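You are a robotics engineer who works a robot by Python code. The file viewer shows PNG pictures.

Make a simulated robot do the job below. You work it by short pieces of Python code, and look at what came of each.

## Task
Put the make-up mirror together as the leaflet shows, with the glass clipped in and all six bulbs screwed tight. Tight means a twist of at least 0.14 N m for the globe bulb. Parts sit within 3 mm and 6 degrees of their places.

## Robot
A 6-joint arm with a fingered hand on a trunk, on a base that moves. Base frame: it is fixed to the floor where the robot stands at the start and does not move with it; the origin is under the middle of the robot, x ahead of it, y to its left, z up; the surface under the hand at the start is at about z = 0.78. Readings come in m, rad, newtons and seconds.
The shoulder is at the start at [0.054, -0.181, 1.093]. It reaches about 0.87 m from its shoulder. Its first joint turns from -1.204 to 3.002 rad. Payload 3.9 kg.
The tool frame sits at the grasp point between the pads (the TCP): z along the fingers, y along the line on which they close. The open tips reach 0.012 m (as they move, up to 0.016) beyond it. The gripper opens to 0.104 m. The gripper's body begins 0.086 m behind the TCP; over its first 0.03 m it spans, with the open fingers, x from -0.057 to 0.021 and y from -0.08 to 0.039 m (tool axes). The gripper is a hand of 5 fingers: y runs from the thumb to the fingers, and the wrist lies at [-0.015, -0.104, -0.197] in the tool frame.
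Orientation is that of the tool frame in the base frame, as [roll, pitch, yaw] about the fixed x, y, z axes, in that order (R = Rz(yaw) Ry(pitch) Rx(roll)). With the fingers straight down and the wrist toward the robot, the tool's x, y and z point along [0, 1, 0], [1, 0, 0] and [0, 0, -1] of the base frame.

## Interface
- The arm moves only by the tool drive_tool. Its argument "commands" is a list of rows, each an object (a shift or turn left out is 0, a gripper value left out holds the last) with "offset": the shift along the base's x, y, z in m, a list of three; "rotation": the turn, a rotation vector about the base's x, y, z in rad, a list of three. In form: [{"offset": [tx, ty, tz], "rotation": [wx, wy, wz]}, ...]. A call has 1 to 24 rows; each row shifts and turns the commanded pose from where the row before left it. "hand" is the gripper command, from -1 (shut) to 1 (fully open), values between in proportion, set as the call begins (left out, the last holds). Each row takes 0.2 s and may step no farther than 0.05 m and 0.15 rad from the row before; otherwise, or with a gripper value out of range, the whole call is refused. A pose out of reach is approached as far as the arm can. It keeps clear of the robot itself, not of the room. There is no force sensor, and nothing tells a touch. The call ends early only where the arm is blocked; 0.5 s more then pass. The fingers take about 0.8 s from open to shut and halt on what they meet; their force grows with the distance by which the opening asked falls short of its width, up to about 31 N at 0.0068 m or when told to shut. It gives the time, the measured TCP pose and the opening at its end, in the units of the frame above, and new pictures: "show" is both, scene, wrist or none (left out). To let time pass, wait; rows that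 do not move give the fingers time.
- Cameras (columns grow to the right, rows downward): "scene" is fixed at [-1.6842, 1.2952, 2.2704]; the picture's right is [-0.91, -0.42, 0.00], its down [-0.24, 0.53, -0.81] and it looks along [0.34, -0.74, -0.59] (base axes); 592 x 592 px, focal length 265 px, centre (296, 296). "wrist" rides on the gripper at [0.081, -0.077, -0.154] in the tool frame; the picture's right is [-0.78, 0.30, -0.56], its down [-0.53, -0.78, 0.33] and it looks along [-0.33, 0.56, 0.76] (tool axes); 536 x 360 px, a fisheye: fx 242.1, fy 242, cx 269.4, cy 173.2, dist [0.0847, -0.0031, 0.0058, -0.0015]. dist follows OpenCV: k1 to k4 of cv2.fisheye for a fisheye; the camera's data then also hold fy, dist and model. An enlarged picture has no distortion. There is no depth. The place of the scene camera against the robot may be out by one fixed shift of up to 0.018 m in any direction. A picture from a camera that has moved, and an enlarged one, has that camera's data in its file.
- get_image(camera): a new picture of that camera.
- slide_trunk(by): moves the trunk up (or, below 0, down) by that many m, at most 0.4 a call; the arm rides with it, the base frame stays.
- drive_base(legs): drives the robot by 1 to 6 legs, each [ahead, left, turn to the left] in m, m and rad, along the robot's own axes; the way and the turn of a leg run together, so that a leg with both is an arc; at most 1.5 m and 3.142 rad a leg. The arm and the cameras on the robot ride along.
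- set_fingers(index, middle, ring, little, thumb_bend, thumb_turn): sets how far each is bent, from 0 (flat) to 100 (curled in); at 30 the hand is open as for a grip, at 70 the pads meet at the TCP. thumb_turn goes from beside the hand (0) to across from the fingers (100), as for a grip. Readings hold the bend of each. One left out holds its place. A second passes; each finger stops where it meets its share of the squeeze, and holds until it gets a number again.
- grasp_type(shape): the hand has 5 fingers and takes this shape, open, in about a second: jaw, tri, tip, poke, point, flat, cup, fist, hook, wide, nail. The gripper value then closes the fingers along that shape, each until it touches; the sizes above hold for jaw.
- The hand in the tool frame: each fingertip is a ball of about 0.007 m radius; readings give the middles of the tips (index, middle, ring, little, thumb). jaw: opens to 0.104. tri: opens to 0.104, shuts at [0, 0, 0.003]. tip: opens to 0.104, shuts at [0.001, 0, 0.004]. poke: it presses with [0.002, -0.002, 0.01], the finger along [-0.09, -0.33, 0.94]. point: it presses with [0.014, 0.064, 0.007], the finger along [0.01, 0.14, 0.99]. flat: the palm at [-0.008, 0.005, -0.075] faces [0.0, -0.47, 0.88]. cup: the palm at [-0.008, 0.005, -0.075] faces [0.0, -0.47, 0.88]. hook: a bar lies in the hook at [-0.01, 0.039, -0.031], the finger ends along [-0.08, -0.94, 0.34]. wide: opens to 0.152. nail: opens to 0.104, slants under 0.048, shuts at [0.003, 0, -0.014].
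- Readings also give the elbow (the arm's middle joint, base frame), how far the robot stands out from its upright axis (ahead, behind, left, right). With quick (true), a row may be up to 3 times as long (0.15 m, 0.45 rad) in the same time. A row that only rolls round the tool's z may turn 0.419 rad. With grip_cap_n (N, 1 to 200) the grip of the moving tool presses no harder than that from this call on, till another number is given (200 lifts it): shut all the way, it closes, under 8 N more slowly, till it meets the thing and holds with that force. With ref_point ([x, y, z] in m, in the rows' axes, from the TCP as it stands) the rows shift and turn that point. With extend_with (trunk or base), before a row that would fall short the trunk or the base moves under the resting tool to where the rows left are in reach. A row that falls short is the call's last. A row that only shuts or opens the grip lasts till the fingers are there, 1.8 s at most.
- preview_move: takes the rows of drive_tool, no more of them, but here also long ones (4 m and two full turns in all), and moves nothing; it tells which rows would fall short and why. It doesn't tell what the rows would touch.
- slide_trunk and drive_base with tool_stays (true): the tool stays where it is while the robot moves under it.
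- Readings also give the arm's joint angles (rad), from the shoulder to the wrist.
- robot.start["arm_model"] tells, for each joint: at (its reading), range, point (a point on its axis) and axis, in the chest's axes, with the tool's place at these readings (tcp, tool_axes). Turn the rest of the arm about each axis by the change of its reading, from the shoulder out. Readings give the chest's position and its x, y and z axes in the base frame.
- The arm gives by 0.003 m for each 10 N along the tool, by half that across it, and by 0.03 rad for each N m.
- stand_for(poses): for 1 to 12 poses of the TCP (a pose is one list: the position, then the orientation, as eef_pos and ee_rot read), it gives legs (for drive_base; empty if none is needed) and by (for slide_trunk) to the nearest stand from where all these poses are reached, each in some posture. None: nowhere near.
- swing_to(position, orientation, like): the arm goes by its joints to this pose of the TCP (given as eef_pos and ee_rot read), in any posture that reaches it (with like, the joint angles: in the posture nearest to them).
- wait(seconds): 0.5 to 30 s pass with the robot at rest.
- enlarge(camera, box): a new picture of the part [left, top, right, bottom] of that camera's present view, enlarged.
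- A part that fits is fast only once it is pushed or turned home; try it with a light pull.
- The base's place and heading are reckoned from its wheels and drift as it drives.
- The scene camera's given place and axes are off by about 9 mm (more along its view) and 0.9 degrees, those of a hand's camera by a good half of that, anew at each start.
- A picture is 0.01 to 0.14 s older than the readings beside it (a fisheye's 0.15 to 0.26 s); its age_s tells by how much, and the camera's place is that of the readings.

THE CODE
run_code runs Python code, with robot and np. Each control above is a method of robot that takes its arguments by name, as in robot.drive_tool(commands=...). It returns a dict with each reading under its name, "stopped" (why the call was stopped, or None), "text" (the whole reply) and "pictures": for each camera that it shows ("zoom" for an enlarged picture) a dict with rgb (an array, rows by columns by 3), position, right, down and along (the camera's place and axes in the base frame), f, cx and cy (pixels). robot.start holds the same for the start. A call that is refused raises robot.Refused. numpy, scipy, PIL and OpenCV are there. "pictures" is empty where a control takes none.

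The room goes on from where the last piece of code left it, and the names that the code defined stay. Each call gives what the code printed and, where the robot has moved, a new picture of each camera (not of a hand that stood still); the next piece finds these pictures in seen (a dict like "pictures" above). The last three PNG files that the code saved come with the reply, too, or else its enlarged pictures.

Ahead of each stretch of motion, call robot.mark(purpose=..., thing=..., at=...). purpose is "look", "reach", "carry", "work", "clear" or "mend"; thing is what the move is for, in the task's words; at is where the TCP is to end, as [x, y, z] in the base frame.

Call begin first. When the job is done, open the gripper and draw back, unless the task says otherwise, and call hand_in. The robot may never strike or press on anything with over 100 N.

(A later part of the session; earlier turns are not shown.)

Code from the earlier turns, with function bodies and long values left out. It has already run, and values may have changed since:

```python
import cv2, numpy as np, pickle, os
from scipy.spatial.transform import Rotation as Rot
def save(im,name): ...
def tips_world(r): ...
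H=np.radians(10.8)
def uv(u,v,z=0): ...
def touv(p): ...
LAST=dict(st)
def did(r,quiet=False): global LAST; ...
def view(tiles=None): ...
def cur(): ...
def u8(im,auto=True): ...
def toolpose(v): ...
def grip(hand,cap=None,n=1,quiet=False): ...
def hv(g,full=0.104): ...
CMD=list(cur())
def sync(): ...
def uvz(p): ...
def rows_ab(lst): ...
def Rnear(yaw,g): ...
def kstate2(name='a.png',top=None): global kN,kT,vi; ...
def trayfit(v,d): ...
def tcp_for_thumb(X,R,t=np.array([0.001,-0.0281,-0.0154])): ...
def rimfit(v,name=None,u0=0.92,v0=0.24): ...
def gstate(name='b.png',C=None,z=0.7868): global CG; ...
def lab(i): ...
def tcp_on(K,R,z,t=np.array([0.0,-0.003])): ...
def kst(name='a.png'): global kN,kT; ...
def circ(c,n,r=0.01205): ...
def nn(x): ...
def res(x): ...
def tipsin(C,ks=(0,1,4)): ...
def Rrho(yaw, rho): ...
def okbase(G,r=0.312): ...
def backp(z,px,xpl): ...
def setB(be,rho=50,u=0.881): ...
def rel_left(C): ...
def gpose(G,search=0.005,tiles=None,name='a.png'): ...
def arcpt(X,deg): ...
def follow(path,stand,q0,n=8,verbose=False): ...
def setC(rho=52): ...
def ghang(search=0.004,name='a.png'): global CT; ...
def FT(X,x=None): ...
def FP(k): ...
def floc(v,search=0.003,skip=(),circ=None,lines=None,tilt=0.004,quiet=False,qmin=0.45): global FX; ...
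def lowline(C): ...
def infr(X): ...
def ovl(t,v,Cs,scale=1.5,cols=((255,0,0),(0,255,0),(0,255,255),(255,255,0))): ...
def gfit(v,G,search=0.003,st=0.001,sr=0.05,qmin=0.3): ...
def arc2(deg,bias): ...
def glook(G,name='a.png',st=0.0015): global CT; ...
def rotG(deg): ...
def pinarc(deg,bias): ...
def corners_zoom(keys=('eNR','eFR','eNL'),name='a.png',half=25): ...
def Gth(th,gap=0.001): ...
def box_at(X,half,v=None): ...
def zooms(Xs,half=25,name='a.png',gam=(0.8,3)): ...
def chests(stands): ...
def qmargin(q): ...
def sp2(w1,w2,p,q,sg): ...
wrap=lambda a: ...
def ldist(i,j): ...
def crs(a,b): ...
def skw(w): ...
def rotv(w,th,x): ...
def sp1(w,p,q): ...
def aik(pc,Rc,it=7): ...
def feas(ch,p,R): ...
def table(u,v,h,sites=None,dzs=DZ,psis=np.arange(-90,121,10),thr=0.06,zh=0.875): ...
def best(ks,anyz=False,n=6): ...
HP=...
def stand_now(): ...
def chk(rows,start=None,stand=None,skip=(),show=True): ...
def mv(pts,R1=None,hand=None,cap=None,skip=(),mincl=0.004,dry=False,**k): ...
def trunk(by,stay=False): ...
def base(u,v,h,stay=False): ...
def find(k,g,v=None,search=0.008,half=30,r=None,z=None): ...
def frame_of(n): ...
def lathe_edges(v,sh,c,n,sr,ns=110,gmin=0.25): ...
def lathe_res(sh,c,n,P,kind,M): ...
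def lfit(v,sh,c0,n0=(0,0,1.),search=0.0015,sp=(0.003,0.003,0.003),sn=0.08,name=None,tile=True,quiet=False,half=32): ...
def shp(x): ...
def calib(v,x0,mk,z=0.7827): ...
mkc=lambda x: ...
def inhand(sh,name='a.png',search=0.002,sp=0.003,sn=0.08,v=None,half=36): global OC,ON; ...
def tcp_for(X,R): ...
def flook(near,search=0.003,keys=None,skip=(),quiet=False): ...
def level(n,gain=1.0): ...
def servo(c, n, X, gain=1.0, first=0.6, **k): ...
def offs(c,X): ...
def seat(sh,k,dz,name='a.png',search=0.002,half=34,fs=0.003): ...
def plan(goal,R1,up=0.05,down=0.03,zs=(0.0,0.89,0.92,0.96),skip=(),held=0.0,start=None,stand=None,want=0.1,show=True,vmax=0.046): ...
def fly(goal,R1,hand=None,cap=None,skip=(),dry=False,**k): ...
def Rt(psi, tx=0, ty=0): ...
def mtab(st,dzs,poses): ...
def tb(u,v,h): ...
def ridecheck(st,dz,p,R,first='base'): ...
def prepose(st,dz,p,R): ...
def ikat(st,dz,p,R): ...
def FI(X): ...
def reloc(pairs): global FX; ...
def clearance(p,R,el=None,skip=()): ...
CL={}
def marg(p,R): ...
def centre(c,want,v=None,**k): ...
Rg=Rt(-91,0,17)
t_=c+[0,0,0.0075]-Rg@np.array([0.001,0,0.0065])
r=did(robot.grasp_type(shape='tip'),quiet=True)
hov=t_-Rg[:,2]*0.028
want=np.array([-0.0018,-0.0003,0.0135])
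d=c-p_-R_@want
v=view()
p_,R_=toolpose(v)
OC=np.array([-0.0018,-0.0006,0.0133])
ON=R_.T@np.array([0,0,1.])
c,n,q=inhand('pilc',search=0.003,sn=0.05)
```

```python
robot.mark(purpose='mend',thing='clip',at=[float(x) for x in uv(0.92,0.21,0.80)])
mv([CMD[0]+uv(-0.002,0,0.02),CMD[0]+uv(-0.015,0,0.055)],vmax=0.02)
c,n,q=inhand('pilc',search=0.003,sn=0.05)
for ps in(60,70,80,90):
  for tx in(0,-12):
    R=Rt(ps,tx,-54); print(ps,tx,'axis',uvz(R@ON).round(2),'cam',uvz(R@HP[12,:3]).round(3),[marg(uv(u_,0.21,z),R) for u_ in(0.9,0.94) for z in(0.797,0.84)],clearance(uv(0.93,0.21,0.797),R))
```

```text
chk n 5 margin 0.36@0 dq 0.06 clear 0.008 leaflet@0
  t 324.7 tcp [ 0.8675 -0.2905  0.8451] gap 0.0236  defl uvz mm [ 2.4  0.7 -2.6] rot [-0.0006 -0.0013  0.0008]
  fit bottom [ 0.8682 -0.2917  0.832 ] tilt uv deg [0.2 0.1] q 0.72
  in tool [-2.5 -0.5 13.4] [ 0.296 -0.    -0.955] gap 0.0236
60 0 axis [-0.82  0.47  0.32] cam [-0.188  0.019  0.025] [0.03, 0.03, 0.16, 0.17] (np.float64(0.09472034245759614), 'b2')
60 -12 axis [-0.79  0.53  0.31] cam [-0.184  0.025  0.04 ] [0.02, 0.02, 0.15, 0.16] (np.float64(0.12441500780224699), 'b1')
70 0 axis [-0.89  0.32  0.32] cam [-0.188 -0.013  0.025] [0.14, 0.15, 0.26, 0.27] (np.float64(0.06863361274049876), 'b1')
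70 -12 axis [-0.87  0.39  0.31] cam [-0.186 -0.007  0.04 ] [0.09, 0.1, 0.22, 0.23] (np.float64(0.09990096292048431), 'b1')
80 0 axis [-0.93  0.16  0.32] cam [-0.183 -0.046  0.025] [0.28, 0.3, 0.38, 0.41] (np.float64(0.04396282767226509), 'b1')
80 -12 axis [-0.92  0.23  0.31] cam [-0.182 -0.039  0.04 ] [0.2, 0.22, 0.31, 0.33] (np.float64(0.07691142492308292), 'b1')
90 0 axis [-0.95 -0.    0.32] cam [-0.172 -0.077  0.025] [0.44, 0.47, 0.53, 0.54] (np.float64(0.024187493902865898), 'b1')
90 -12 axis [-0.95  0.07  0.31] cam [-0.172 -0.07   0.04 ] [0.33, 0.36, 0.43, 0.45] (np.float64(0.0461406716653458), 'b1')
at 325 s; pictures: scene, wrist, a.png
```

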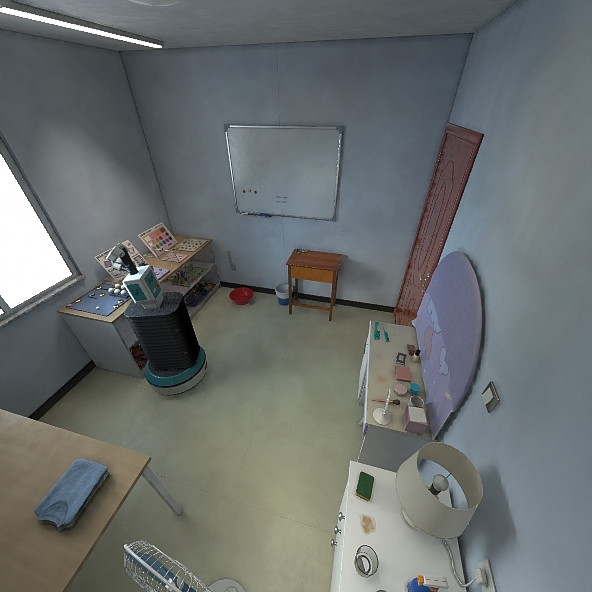

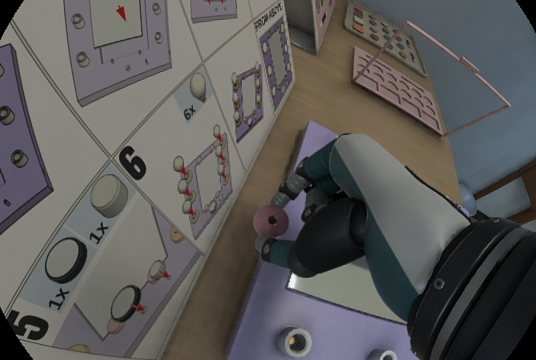

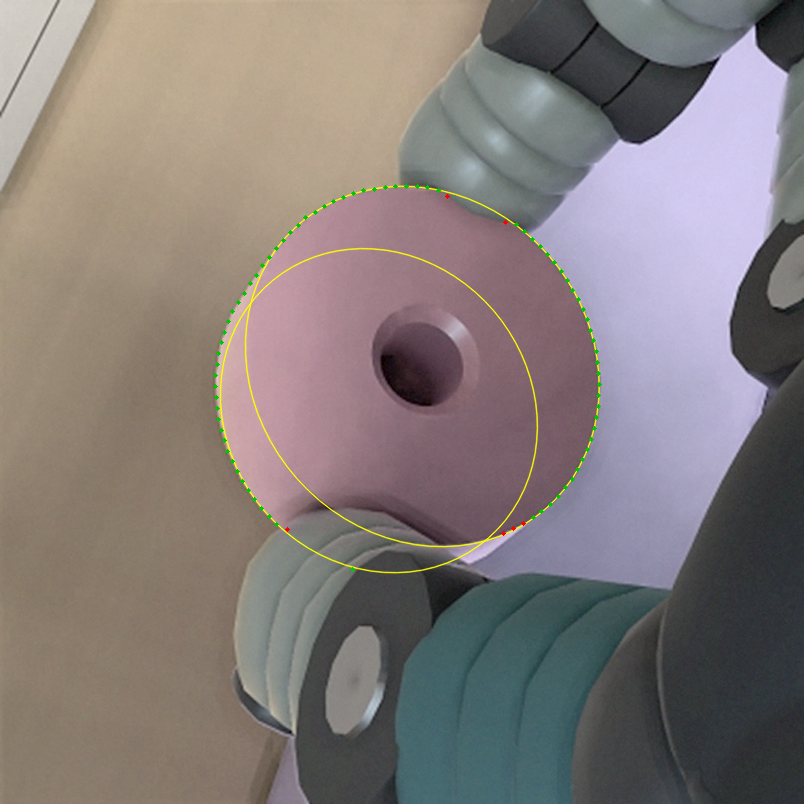

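```python
R=Rt(78,-8,-56); G=uv(0.93,0.205,0.835)
w=Rot.from_matrix(R@CMD[1].T).as_rotvec(); print(uvz(w).round(2),np.degrees(np.linalg.norm(w)))
rows=fly(G,R,up=0.03,down=0.03,held=0.01,dry=True,vmax=0.04)
p,Rr=CMD; lo=[]
for w_ in rows:
    p=p+w_['offset']; Rr=Rot.from_rotvec(w_['rotation']).as_matrix()@Rr; X=p+HP[:,:3]@Rr.T; j=np.argmin(X[:,2]-HP[:,3]); lo.append((uvz(p).round(2).tolist(),int(j),round(float(X[j,2]-HP[j,3]),3)))
print(lo)
```

```text
[-1.79  0.38  2.46] 175.92462388077985
  plan cost 28.1 margin 0.30 clear 0.031 n 28 z 0.92 off 0.00 (0.08, 0.92)
  chk n 28 margin 0.30@28 dq 0.17 clear 0.031 b3@18
[([0.87, -0.29, 0.86], 1, 0.841), ([0.87, -0.28, 0.88], 1, 0.858), ([0.87, -0.26, 0.89], 1, 0.868), ([0.87, -0.24, 0.89], 2, 0.875), ([0.87, -0.22, 0.9], 2, 0.879), ([0.88, -0.2, 0.9], 2, 0.882), ([0.88, -0.18, 0.91], 2, 0.886), ([0.88, -0.16, 0.91], 2, 0.89), ([0.88, -0.14, 0.92], 2, 0.892), ([0.89, -0.12, 0.92], 2, 0.893), ([0.89, -0.1, 0.92], 2, 0.894), ([0.89, -0.08, 0.92], 2, 0.894), ([0.9, -0.06, 0.92], 2, 0.893), ([0.9, -0.04, 0.92], 2, 0.894), ([0.9, -0.02, 0.92], 2, 0.894), ([0.9, 0.0, 0.92], 2, 0.895), ([0.91, 0.02, 0.92], 2, 0.895), ([0.91, 0.05, 0.92], 2, 0.894), ([0.91, 0.07, 0.91], 2, 0.892), ([0.91, 0.09, 0.91], 2, 0.889), ([0.92, 0.11, 0.9], 12, 0.884), ([0.92, 0.13, 0.89], 12, 0.877), ([0.92, 0.14, 0.89], 0, 0.868), ([0.92, 0.16, 0.88], 0, 0.859), ([0.93, 0.18, 0.87], 0, 0.848), ([0.93, 0.2, 0.86], 0, 0.835), ([0.93, 0.2, 0.84], 0, 0.82), ([0.93, 0.2, 0.84], 0, 0.812)]
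at 325 s; pictures: scene, wrist
```

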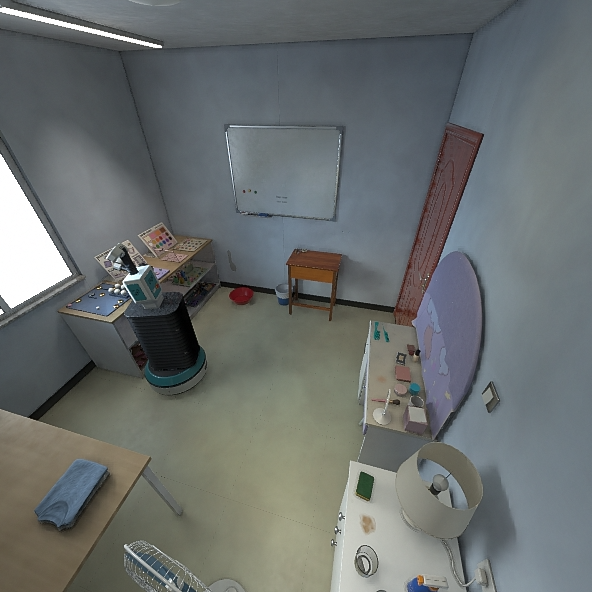

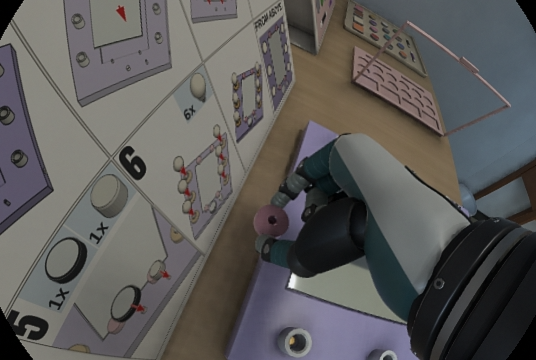

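```python
fly(G,R,up=0.03,down=0.03,held=0.01,vmax=0.04)
c,n,q=inhand('pilc',search=0.003,sn=0.05)
s=robot.enlarge(camera='scene',box=[70,255,140,325])['pictures']['zoom']; save(u8(s['rgb'].astype(float)**0.75*4.5),'c.png')
```

```text
plan cost 28.1 margin 0.30 clear 0.031 n 28 z 0.92 off 0.00 (0.08, 0.92)
  chk n 28 margin 0.30@28 dq 0.17 clear 0.031 b3@18
  t 331.8 tcp [0.9317 0.2056 0.8322] gap 0.0243  defl uvz mm [ 1.7  0.6 -2.8] rot [ 0.0021 -0.0009  0.    ]
  fit bottom [0.9437 0.2016 0.827 ] tilt uv deg [-52.9  14.9] q 0.73
  in tool [-1.7 -1.  13.1] [ 0.291  0.022 -0.956] gap 0.0243
at 332 s; pictures: scene, wrist, a.png, c.png
```

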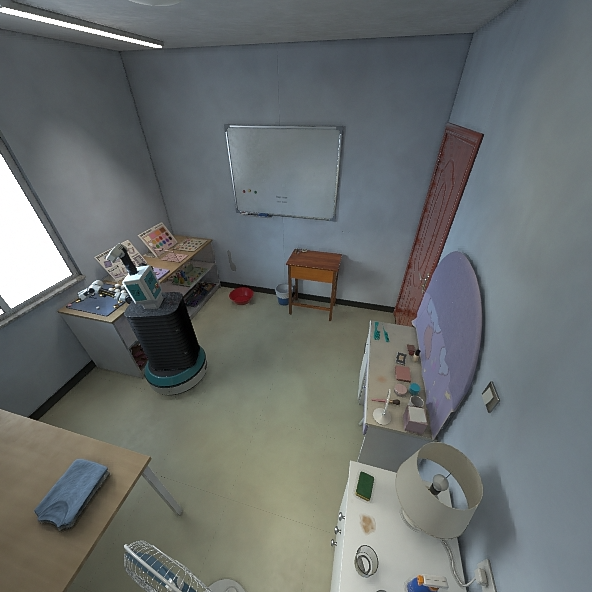

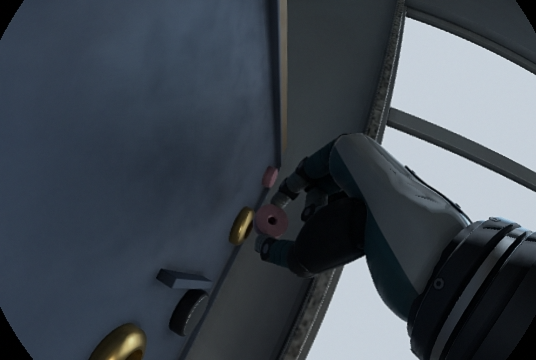

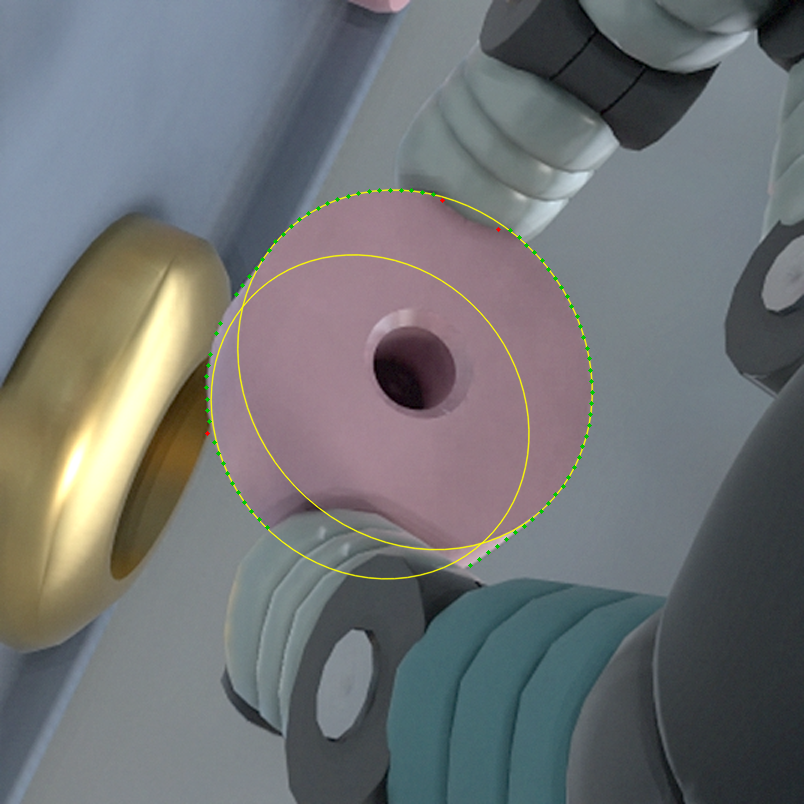

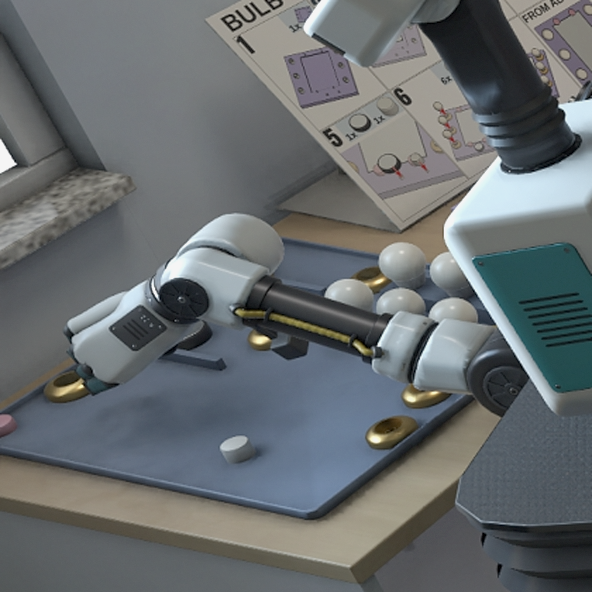

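```python
R=Rt(78,-8,-61); cc=OC+ON*0.0056; T=np.r_[uv(0.935,0.203)[:2],0.7825+0.0144]-R@cc; print(uvz(T),uvz(R@ON))
ST=lambda:touv(np.r_[stand_now()[:2],0]).tolist()+[np.degrees(stand_now()[2]-H)]
print(ikat(ST(),stand_now()[3],T,R))
mv([T+[0,0,0.012],T+[0,0,0.003]],R,vmax=0.012,rot_span=(0,0.7))
c,n,q=inhand('pilc',search=0.003,sn=0.05); print('centre',uvz(c+n*0.0056).round(4),'turned',np.degrees(np.arccos(n[2])).round(1))
s=robot.enlarge(camera='scene',box=[75,275,120,320])['pictures']['zoom']; save(u8(s['rgb'].astype(float)**0.75*4.5),'c.png')
```

```text
[0.9286 0.2058 0.8005] [-0.9458  0.2531  0.2036]
ok 1 m 0.25 q [ 0.58 -0.03  0.    1.51  0.12 -0.88 -1.52] elbow [0.449 0.117 0.844] clear (np.float64(0.030663834138375506), 'b3')
  chk n 4 margin 0.25@4 dq 0.08 clear 0.032 b3@4
  t 332.9 tcp [0.9312 0.2047 0.802 ] gap 0.0243  defl uvz mm [ 2.5 -1.  -1.5] rot [-0.0007  0.0003  0.0033]
  fit bottom [0.9432 0.2013 0.7972] tilt uv deg [-54.2  14.5] q 0.55
  in tool [-1.9 -0.8 13.5] [ 0.289  0.023 -0.957] gap 0.0243
centre [0.9379 0.2027 0.7984] turned 78.1
at 333 s; pictures: scene, wrist, a.png, c.png
```

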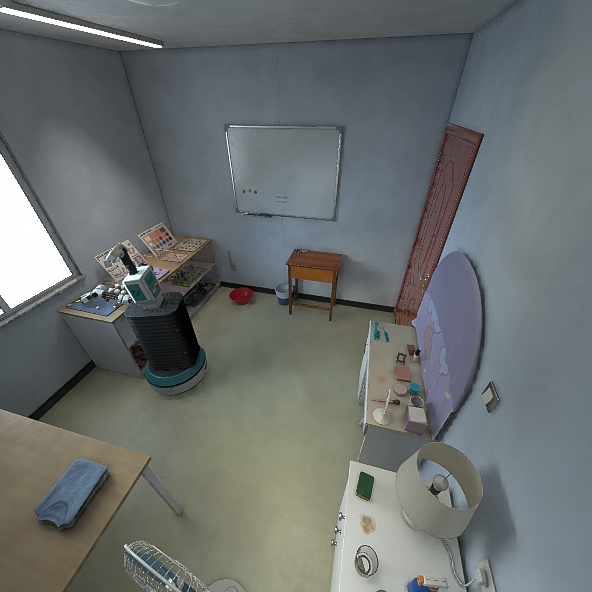

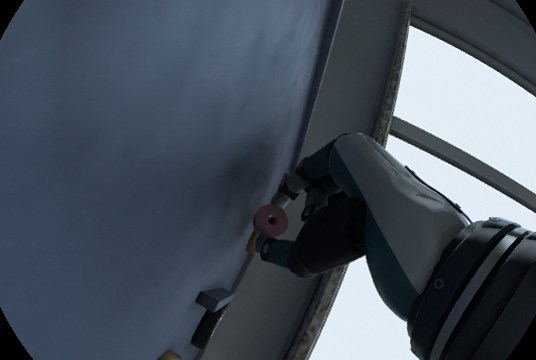

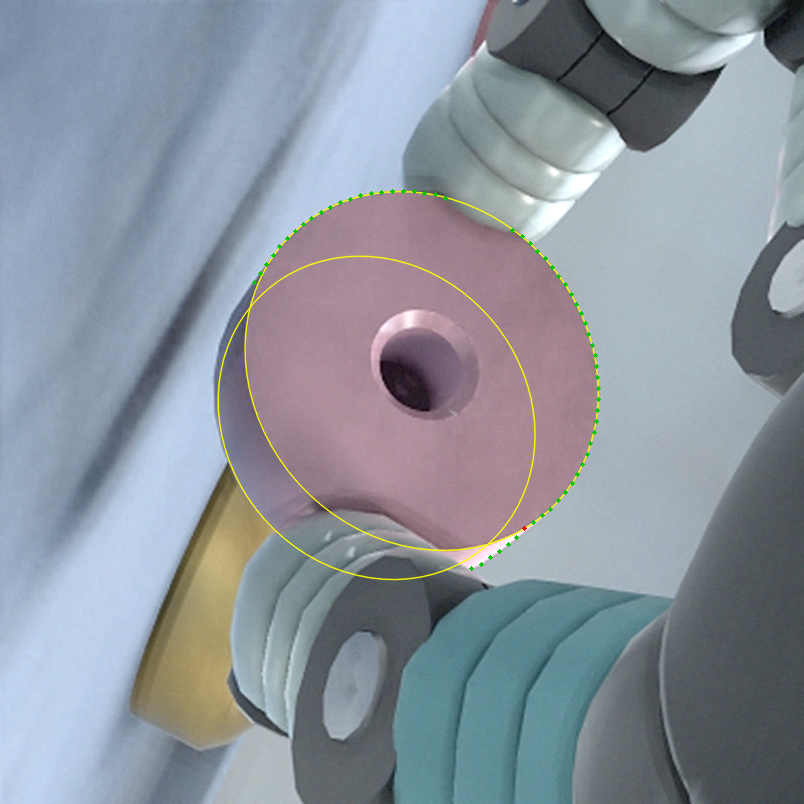

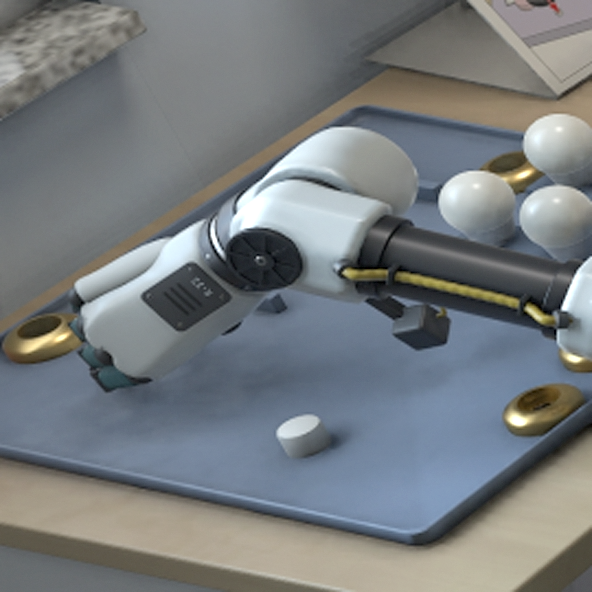

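```python
hd=np.r_[n[:2],0]; hd/=np.linalg.norm(hd)
mv([CMD[0]+[0,0,-0.003],CMD[0]+[0,0,-0.0035]+hd*0.008],vmax=0.003,hand=-1,cap=2.5,blend=0.001)
c,n,q=inhand('pilc',search=0.003,sn=0.3); print('centre',uvz(c+n*0.0056).round(4),'turned',np.degrees(np.arccos(n[2])).round(1),LAST['fingertips'])
```

```text
chk n 5 margin 0.22@5 dq 0.01 clear 0.031 b3@2
  t 334.1 tcp [0.922  0.2085 0.7983] gap 0.0217  defl uvz mm [ 1.1  0.7 -1.7] rot [-0.0007  0.0003  0.0033]
  fit bottom [0.9324 0.2023 0.7977] tilt uv deg [-33.6  45.9] q 0.29
  in tool [-3.3 -3.6  9.9] [ 0.175  0.639 -0.749] gap 0.0217
centre [0.9292 0.2068 0.7984] turned 83.3 [[0.0011, 0.0158, 0.0044], [-0.0088, -0.0031, -0.053], [-0.0251, -0.0058, -0.0599], [-0.0359, -0.0068, -0.0661], [0.0013, -0.0185, 0.0041]]
at 334 s; pictures: scene, wrist, a.png
```

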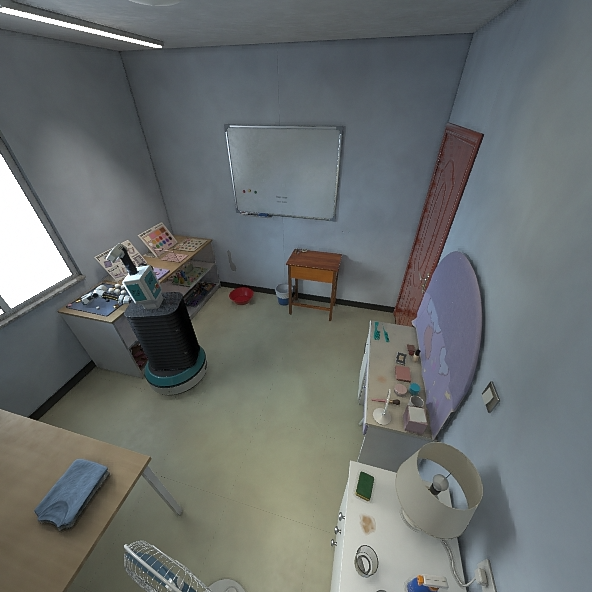

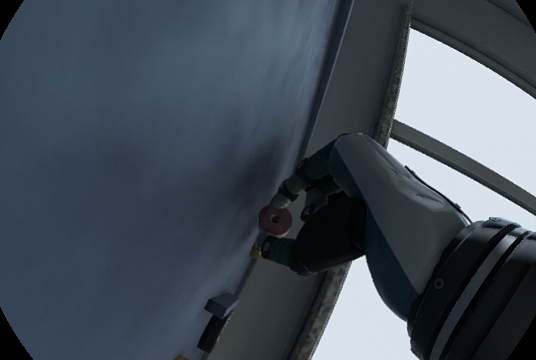

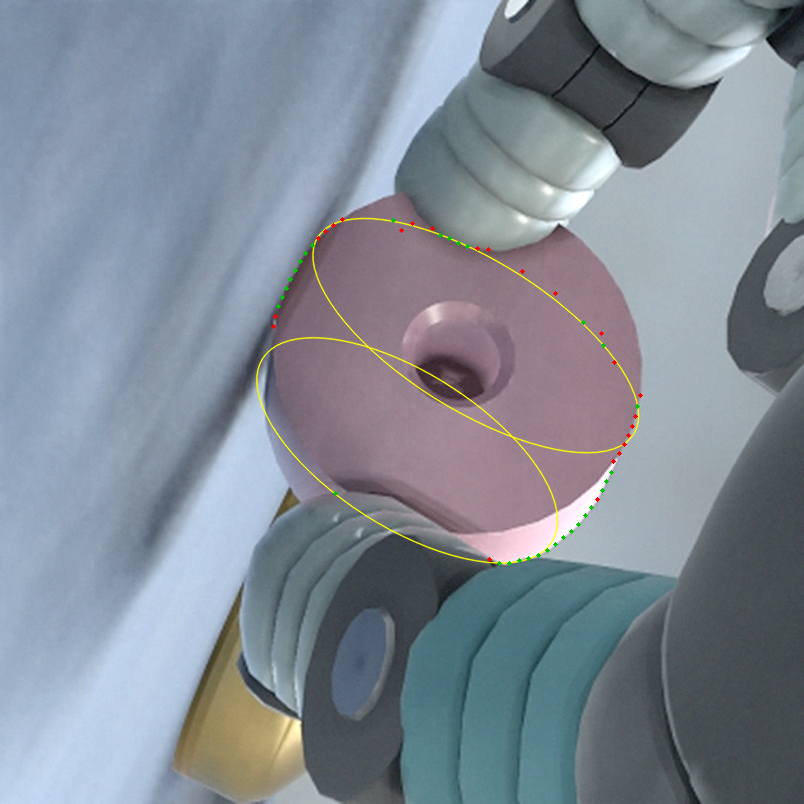

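```python
grip(hv(0.046),6,quiet=True)
v=view(); zooms([c+n*0.005],half=45,gam=(0.7,6),name='b.png')
g=uv(0.9292,0.2068,0.797); n0=uv(-0.87,0.49,0); c,n,q=lfit(v,'pilc',g-n0*0.0056,n0,search=0.003,sn=0.3,name='a.png',half=40); print('centre',uvz(c+n*0.0056).round(4),'turned',np.degrees(np.arccos(n[2])).round(1),uvz(n))
```

```text
fit bottom [0.9339 0.2032 0.799 ] tilt uv deg [-55.4  12.6] q 0.76
centre [0.9284 0.2045 0.7983] turned 97.0 [-0.9678  0.2203 -0.1221]
at 336 s; pictures: scene, wrist, b.png, a.png
```

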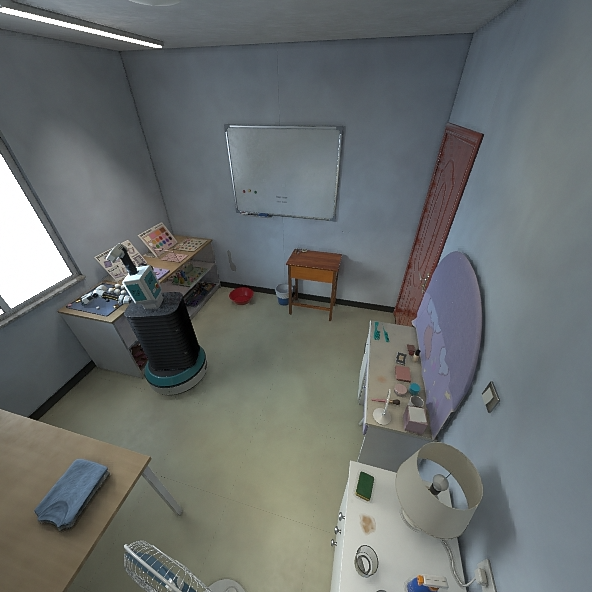

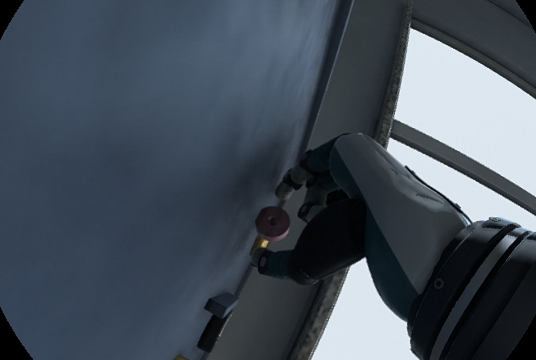

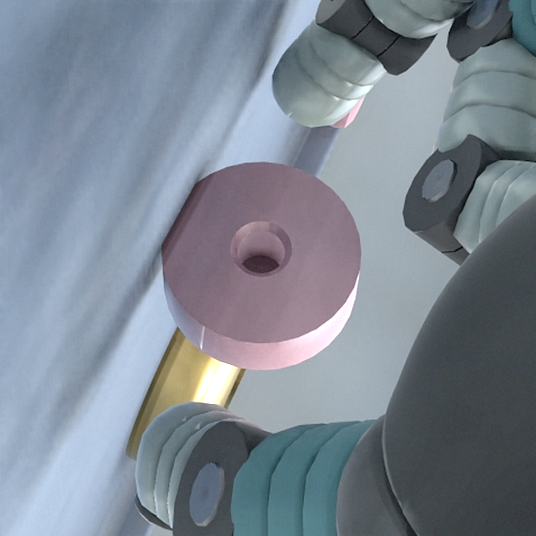

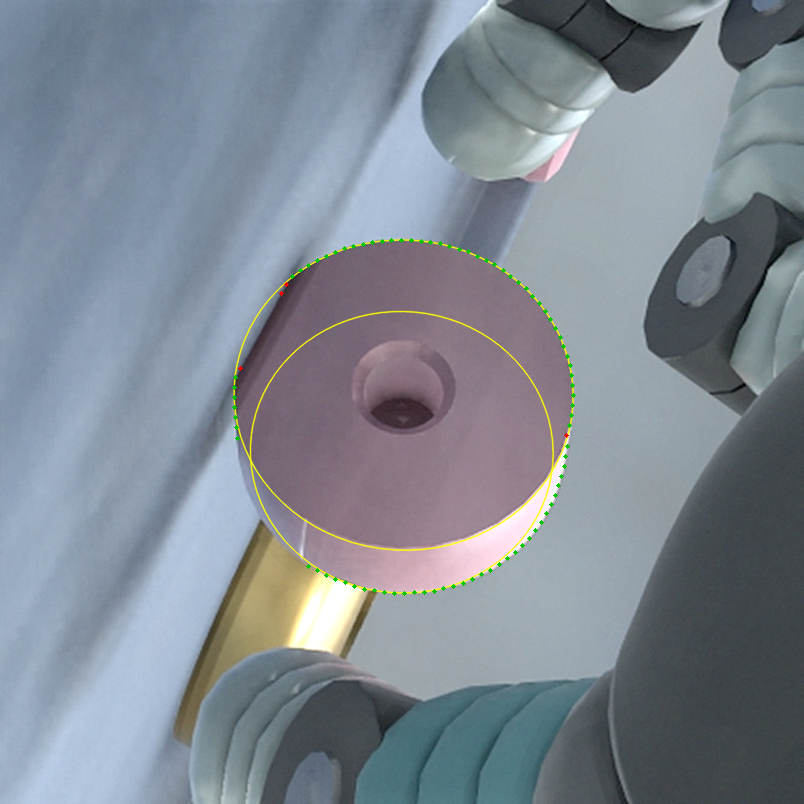

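```python
cs=c+n*0.0056; hp=-np.r_[n[:2],0]; hp/=np.linalg.norm(hp); Rn=Rt(-10,0,0)
robot.mark(purpose='mend',thing='clip',at=[float(x) for x in np.r_[(cs-hp*0.018)[:2],0.811]])
A=np.r_[(cs-hp*0.018)[:2],0.845]
mv([CMD[0]+[0,0,0.04],A+[0,0,0.005]],Rn,rot_span=(0.45,1),vmax=0.02,wmax=0.14,blend=0.02,dry=True)
mv(CMD[0]+[0,0,0.035],vmax=0.025)
mv([A],Rn,wmax=0.145)
r=did(robot.grasp_type(shape='tri'),quiet=True)
v=view(); c,n,q=lfit(v,'pilc',c,n,search=0.004,sn=0.2,name='a.png',half=40); print('centre',uvz(c+n*0.0056).round(4),'turned',np.degrees(np.arccos(n[2])).round(1),uvz(n))
```

```text
chk n 26 margin 0.14@16 dq 0.17 clear 0.033 b3@0
  chk n 2 margin 0.22@0 dq 0.05 clear 0.033 b3@0
  t 336.4 tcp [0.9231 0.2079 0.8308] gap 0.0459  defl uvz mm [ 2.2  0.1 -4.2] rot [-0.0007  0.0003  0.0033]
  chk n 15 margin 0.14@6 dq 0.16 clear 0.046 b3@0
  t 339.8 tcp [0.915  0.2071 0.8432] gap 0.0459  defl uvz mm [ 4.1 -1.4 -1.8] rot [0.0004 0.0026 0.0012]
  fit bottom [0.9341 0.2013 0.7967] tilt uv deg [-55.2  13.5] q 0.94
centre [0.9287 0.2027 0.796 ] turned 97.2 [-0.9639  0.2354 -0.1245]
at 341 s; pictures: scene, wrist, a.png
```

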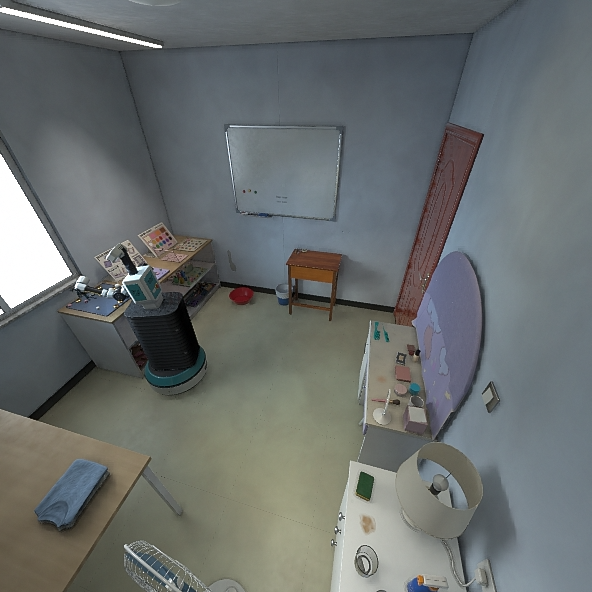

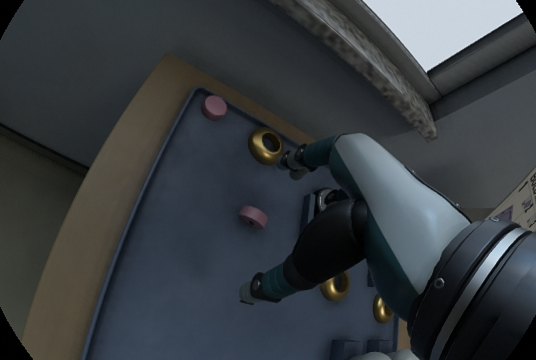

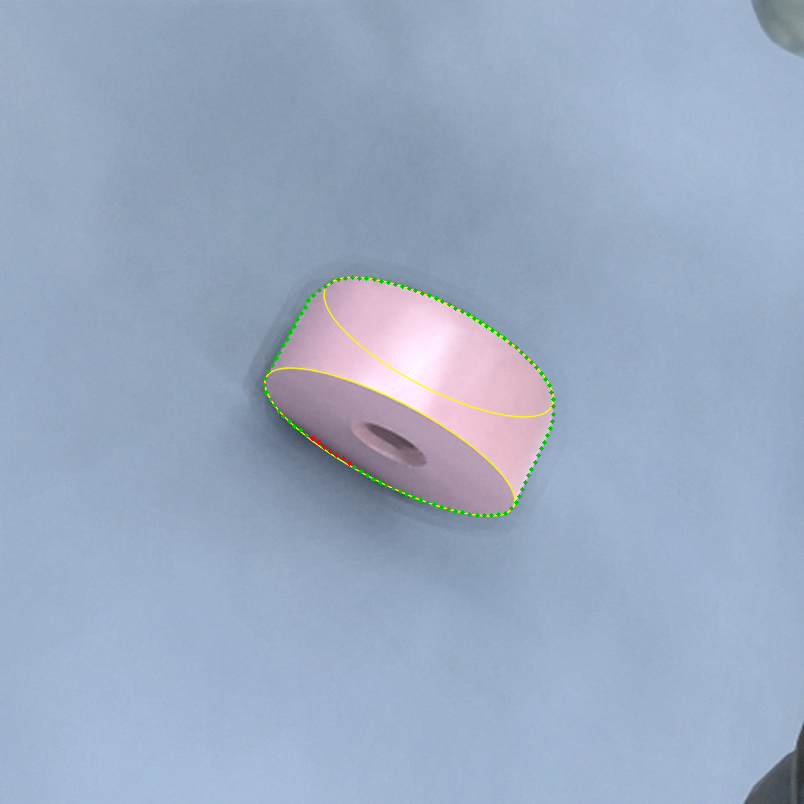

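```python
cs=c+n*0.0056; e=cur()[0]-CMD[0]; e[2]=0; Rn=Rt(-13)
A=np.r_[(cs-hp*0.015)[:2],0.811]-e*0.6
mv([A+[0,0,0.02],A,A-hp*0.017],Rn,hand=hv(0.054),cap=6,vmax=0.009,blend=0.003,rot_span=(0,0.4))
v=view(); g=np.r_[(cs-hp*0.019)[:2],0.782]; zooms([g],half=45,gam=(0.7,6),name='b.png'); c,n,q=lfit(v,'clip',g,search=0.005,name='a.png',half=40)
```

```text
chk n 7 margin 0.24@7 dq 0.03 clear 0.096 b3@4
  t 344.8 tcp [0.8964 0.2093 0.809 ] gap 0.0541  defl uvz mm [ 1.4 -1.1 -2. ] rot [ 0.0018 -0.001   0.0026]
  fit bottom [0.9151 0.2023 0.7822] tilt uv deg [15.6 -1.3] q 0.15
at 345 s; pictures: scene, wrist, b.png, a.png
```

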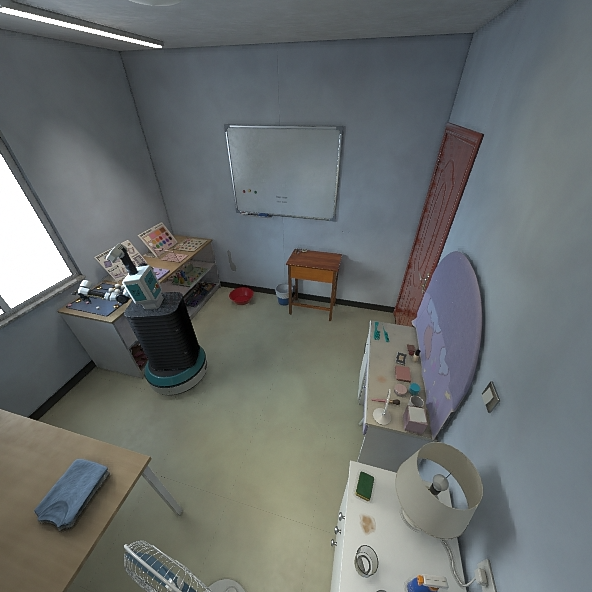

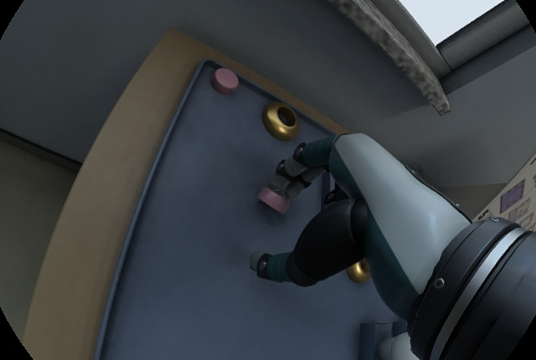

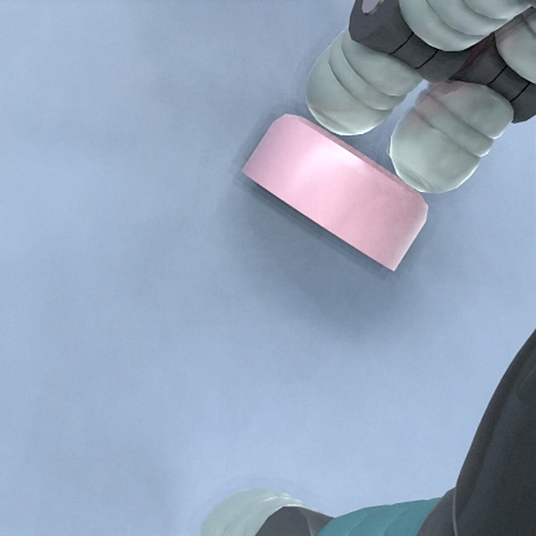

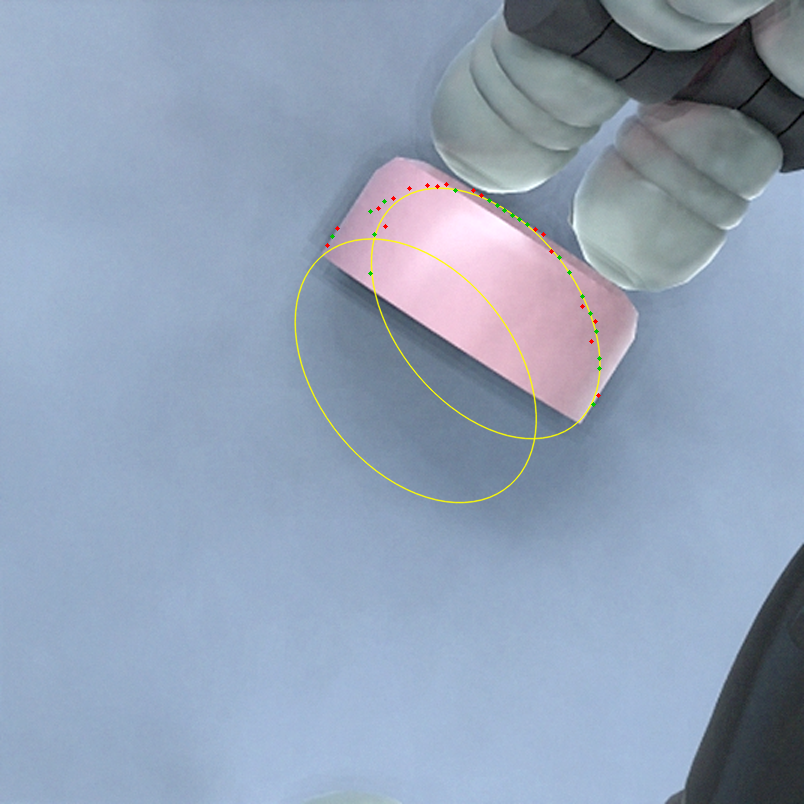

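```python
n0=-hp*np.cos(np.radians(30))-np.array([0,0,np.sin(np.radians(30))]); g=cs-hp*0.008
c,n,q=lfit(v,'pilc',g-n0*0.0056,n0,search=0.005,sn=0.3,name='a.png',half=40); print('centre',uvz(c+n*0.0056).round(4),'turned',np.degrees(np.arccos(n[2])).round(1),uvz(n),[uvz(x).round(4) for x in tips_world(LAST)[[0,1,4]]])
```

```text
fit bottom [0.9238 0.2037 0.7998] tilt uv deg [-46.1   9.5] q 0.74
centre [0.9193 0.2046 0.7966] turned 124.8 [-0.8047  0.1655 -0.5702] [array([0.9306, 0.2088, 0.8053]), array([0.9275, 0.1935, 0.8047]), array([0.8626, 0.2174, 0.8059])]
at 345 s; pictures: a.png
```

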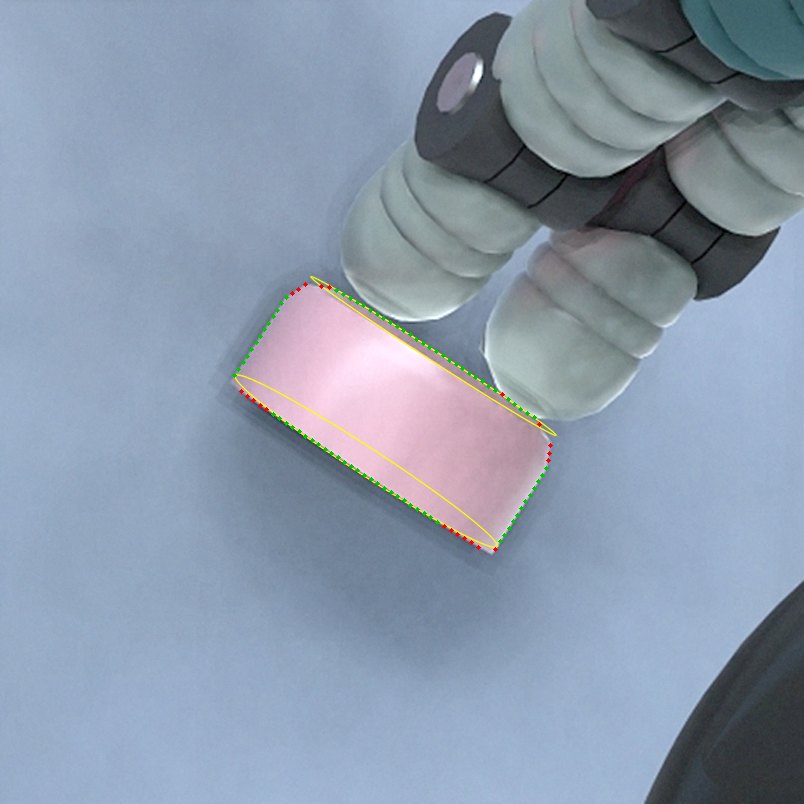

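```python
mv(CMD[0]-hp*0.010,vmax=0.006)
v=view(); g=np.r_[(cs-hp*0.021)[:2],0.782]; zooms([g],half=45,gam=(0.7,6),name='b.png'); c,n,q=lfit(v,'clip',g,search=0.005,name='a.png',half=40)
```

```text
chk n 2 margin 0.20@2 dq 0.03 clear 0.099 b3@0
  t 345.7 tcp [0.8875 0.2124 0.8088] gap 0.0541  defl uvz mm [ 2.3 -0.3 -2.2] rot [0.0004 0.0016 0.0026]
  fit bottom [0.9111 0.2073 0.7821] tilt uv deg [0.  0.2] q 0.91
at 346 s; pictures: scene, wrist, b.png, a.png
```

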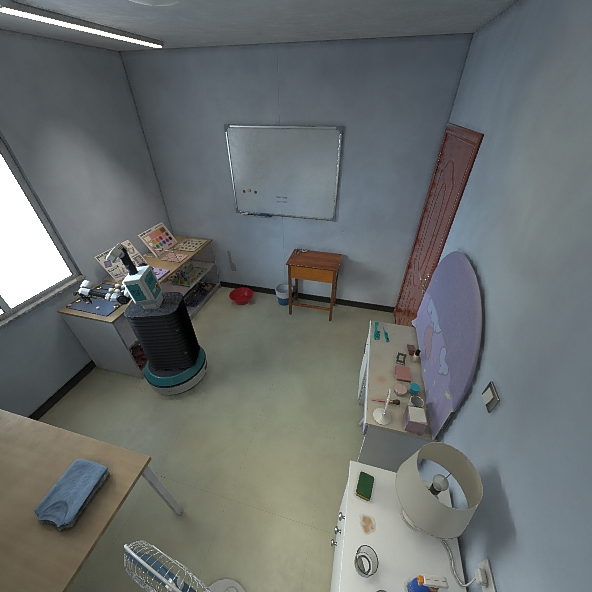

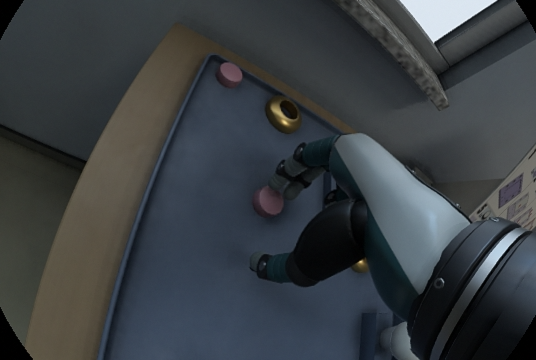

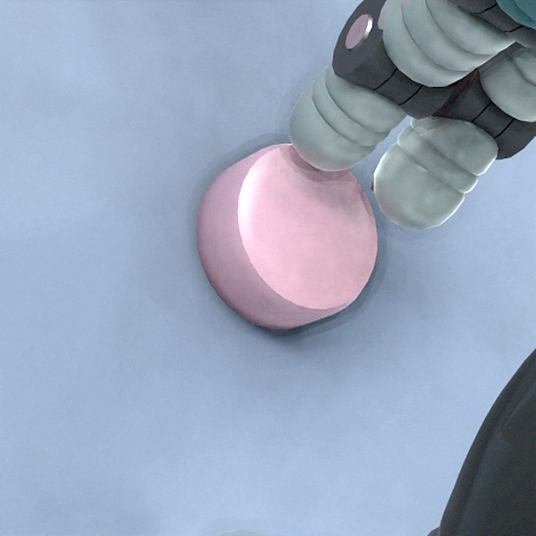

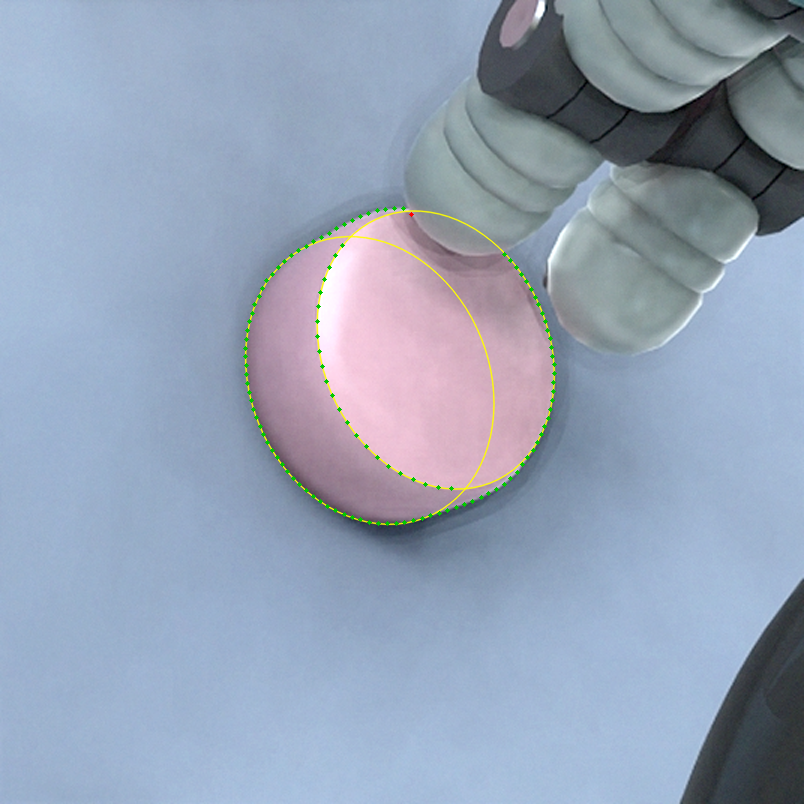

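```python
robot.mark(purpose='reach',thing='clip',at=[float(x) for x in c+[0,0,0.012]])
p_,R_=toolpose(v); d=c-p_-R_@np.array([0,0.0008,0.0128])
mv([CMD[0]+d*[1,1,0]+[0,0,0.001],CMD[0]+d],hand=hv(0.044),vmax=0.01,blend=0.005)
v=view(); c,n,q=lfit(v,'clip',c,search=0.003,name='a.png'); p_,R_=toolpose(v); print(((c-p_)@R_*1000).round(1),LAST['fingertips'])
```

```text
chk n 5 margin 0.20@0 dq 0.04 clear 0.094 b3@5
  t 347.2 tcp [0.9082 0.208  0.7965] gap 0.0444  defl uvz mm [ 1.3 -1.3 -0.9] rot [0.0004 0.0016 0.0026]
  fit bottom [0.9098 0.206  0.7818] tilt uv deg [-0.1  0.2] q 1.00
[-0.8  0.3 13.2] [[0.0094, 0.0286, 0.0043], [-0.0084, 0.0286, 0.0041], [-0.0251, -0.0069, -0.0553], [-0.036, -0.0074, -0.0612], [0.0008, -0.0295, 0.0032]]
at 347 s; pictures: scene, wrist, a.png
```

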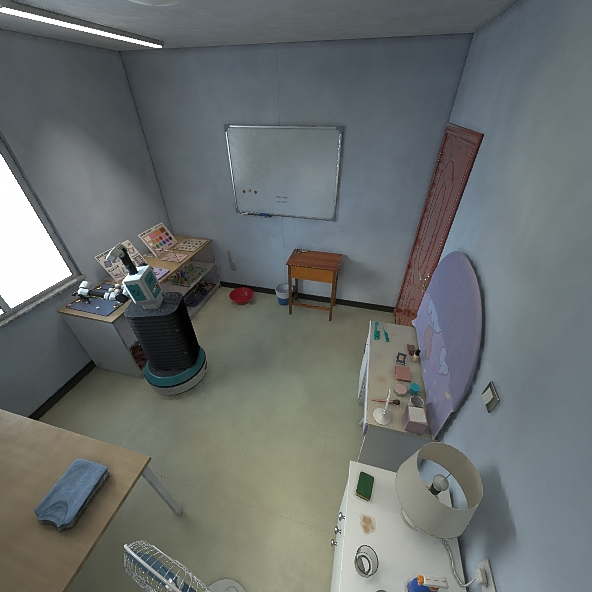

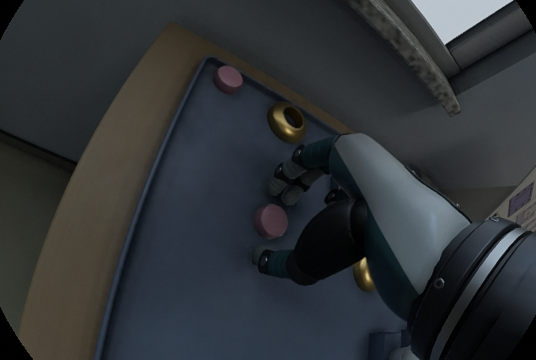

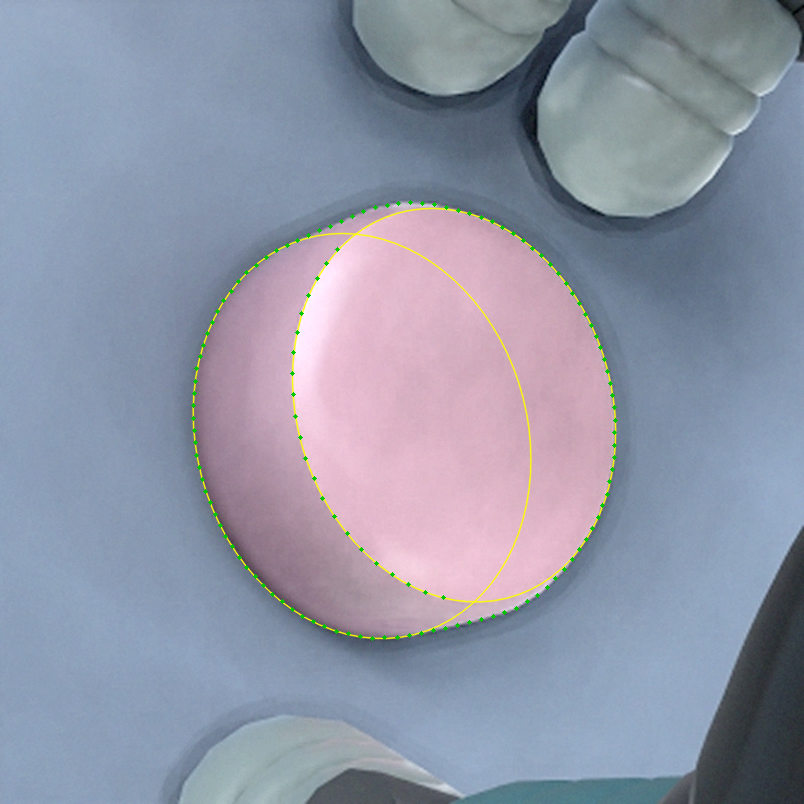

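```python
mv(CMD[0]+[0,0,-0.002],vmax=0.004)
grip(-1,6,n=2); OC=np.array([0,0,.012]); ON=np.array([0,0,-1.]); c,n,q=inhand('clip',search=0.003,name='b.png')
robot.mark(purpose='carry',thing='clip',at=[float(x) for x in FP('pfr')+[0,0,.005]])
mv(CMD[0]+[0,0,0.03],vmax=0.015); c,n,q=inhand('clip'); print(LAST['fingertips'])
```

```text
chk n 1 margin 0.27@1 dq 0.00 clear 0.094 b3@1
  t 347.7 tcp [0.9085 0.2082 0.7963] gap 0.0444  defl uvz mm [ 1.7 -1.2  0.9] rot [ 0.0016 -0.002   0.0026]
t 348.6 stop None pos [0.8546, 0.3755, 0.7956] rot [-3.14, -0.004, 1.535] gap 0.0292 q [0.869, -0.112, 0.0, 1.152, -0.436, -1.349, 0.572] base [0.1494, 0.2435, 0.508] elbow [0.4748, 0.2605, 0.9072]
  tips [[0.0095, 0.0192, 0.0046], [-0.0088, 0.0187, 0.0039], [-0.0251, -0.0069, -0.0553], [-0.036, -0.0074, -0.0612], [-0.0003, -0.0259, 0.0035]] [60.0, 61.0, 95.0, 96.0, 57.0, 100.0]
  fit bottom [0.9107 0.2073 0.7831] tilt uv deg [0.1 0.1] q 1.00
  in tool [-1.1  0.1 13.6] [ 0.005 -0.002 -1.   ] gap 0.0292
  chk n 3 margin 0.27@0 dq 0.03 clear 0.094 b3@0
  t 349.7 tcp [0.9095 0.2089 0.8227] gap 0.0169  defl uvz mm [ 2.7 -0.5 -2.7] rot [0.0004 0.0016 0.0026]
  fit bottom [0.9075 0.209  0.8097] tilt uv deg [ 0.9 -0.6] q 0.75
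  in tool [ 0.6 -3.  13.9] [-0.009  0.016 -1.   ] gap 0.0169
[[0.0084, 0.0134, 0.0035], [-0.0075, 0.0129, 0.0037], [-0.0248, -0.0072, -0.0595], [-0.0358, -0.0067, -0.0671], [0.0002, -0.0218, 0.0035]]
at 350 s; pictures: scene, wrist, b.png, a.png
```

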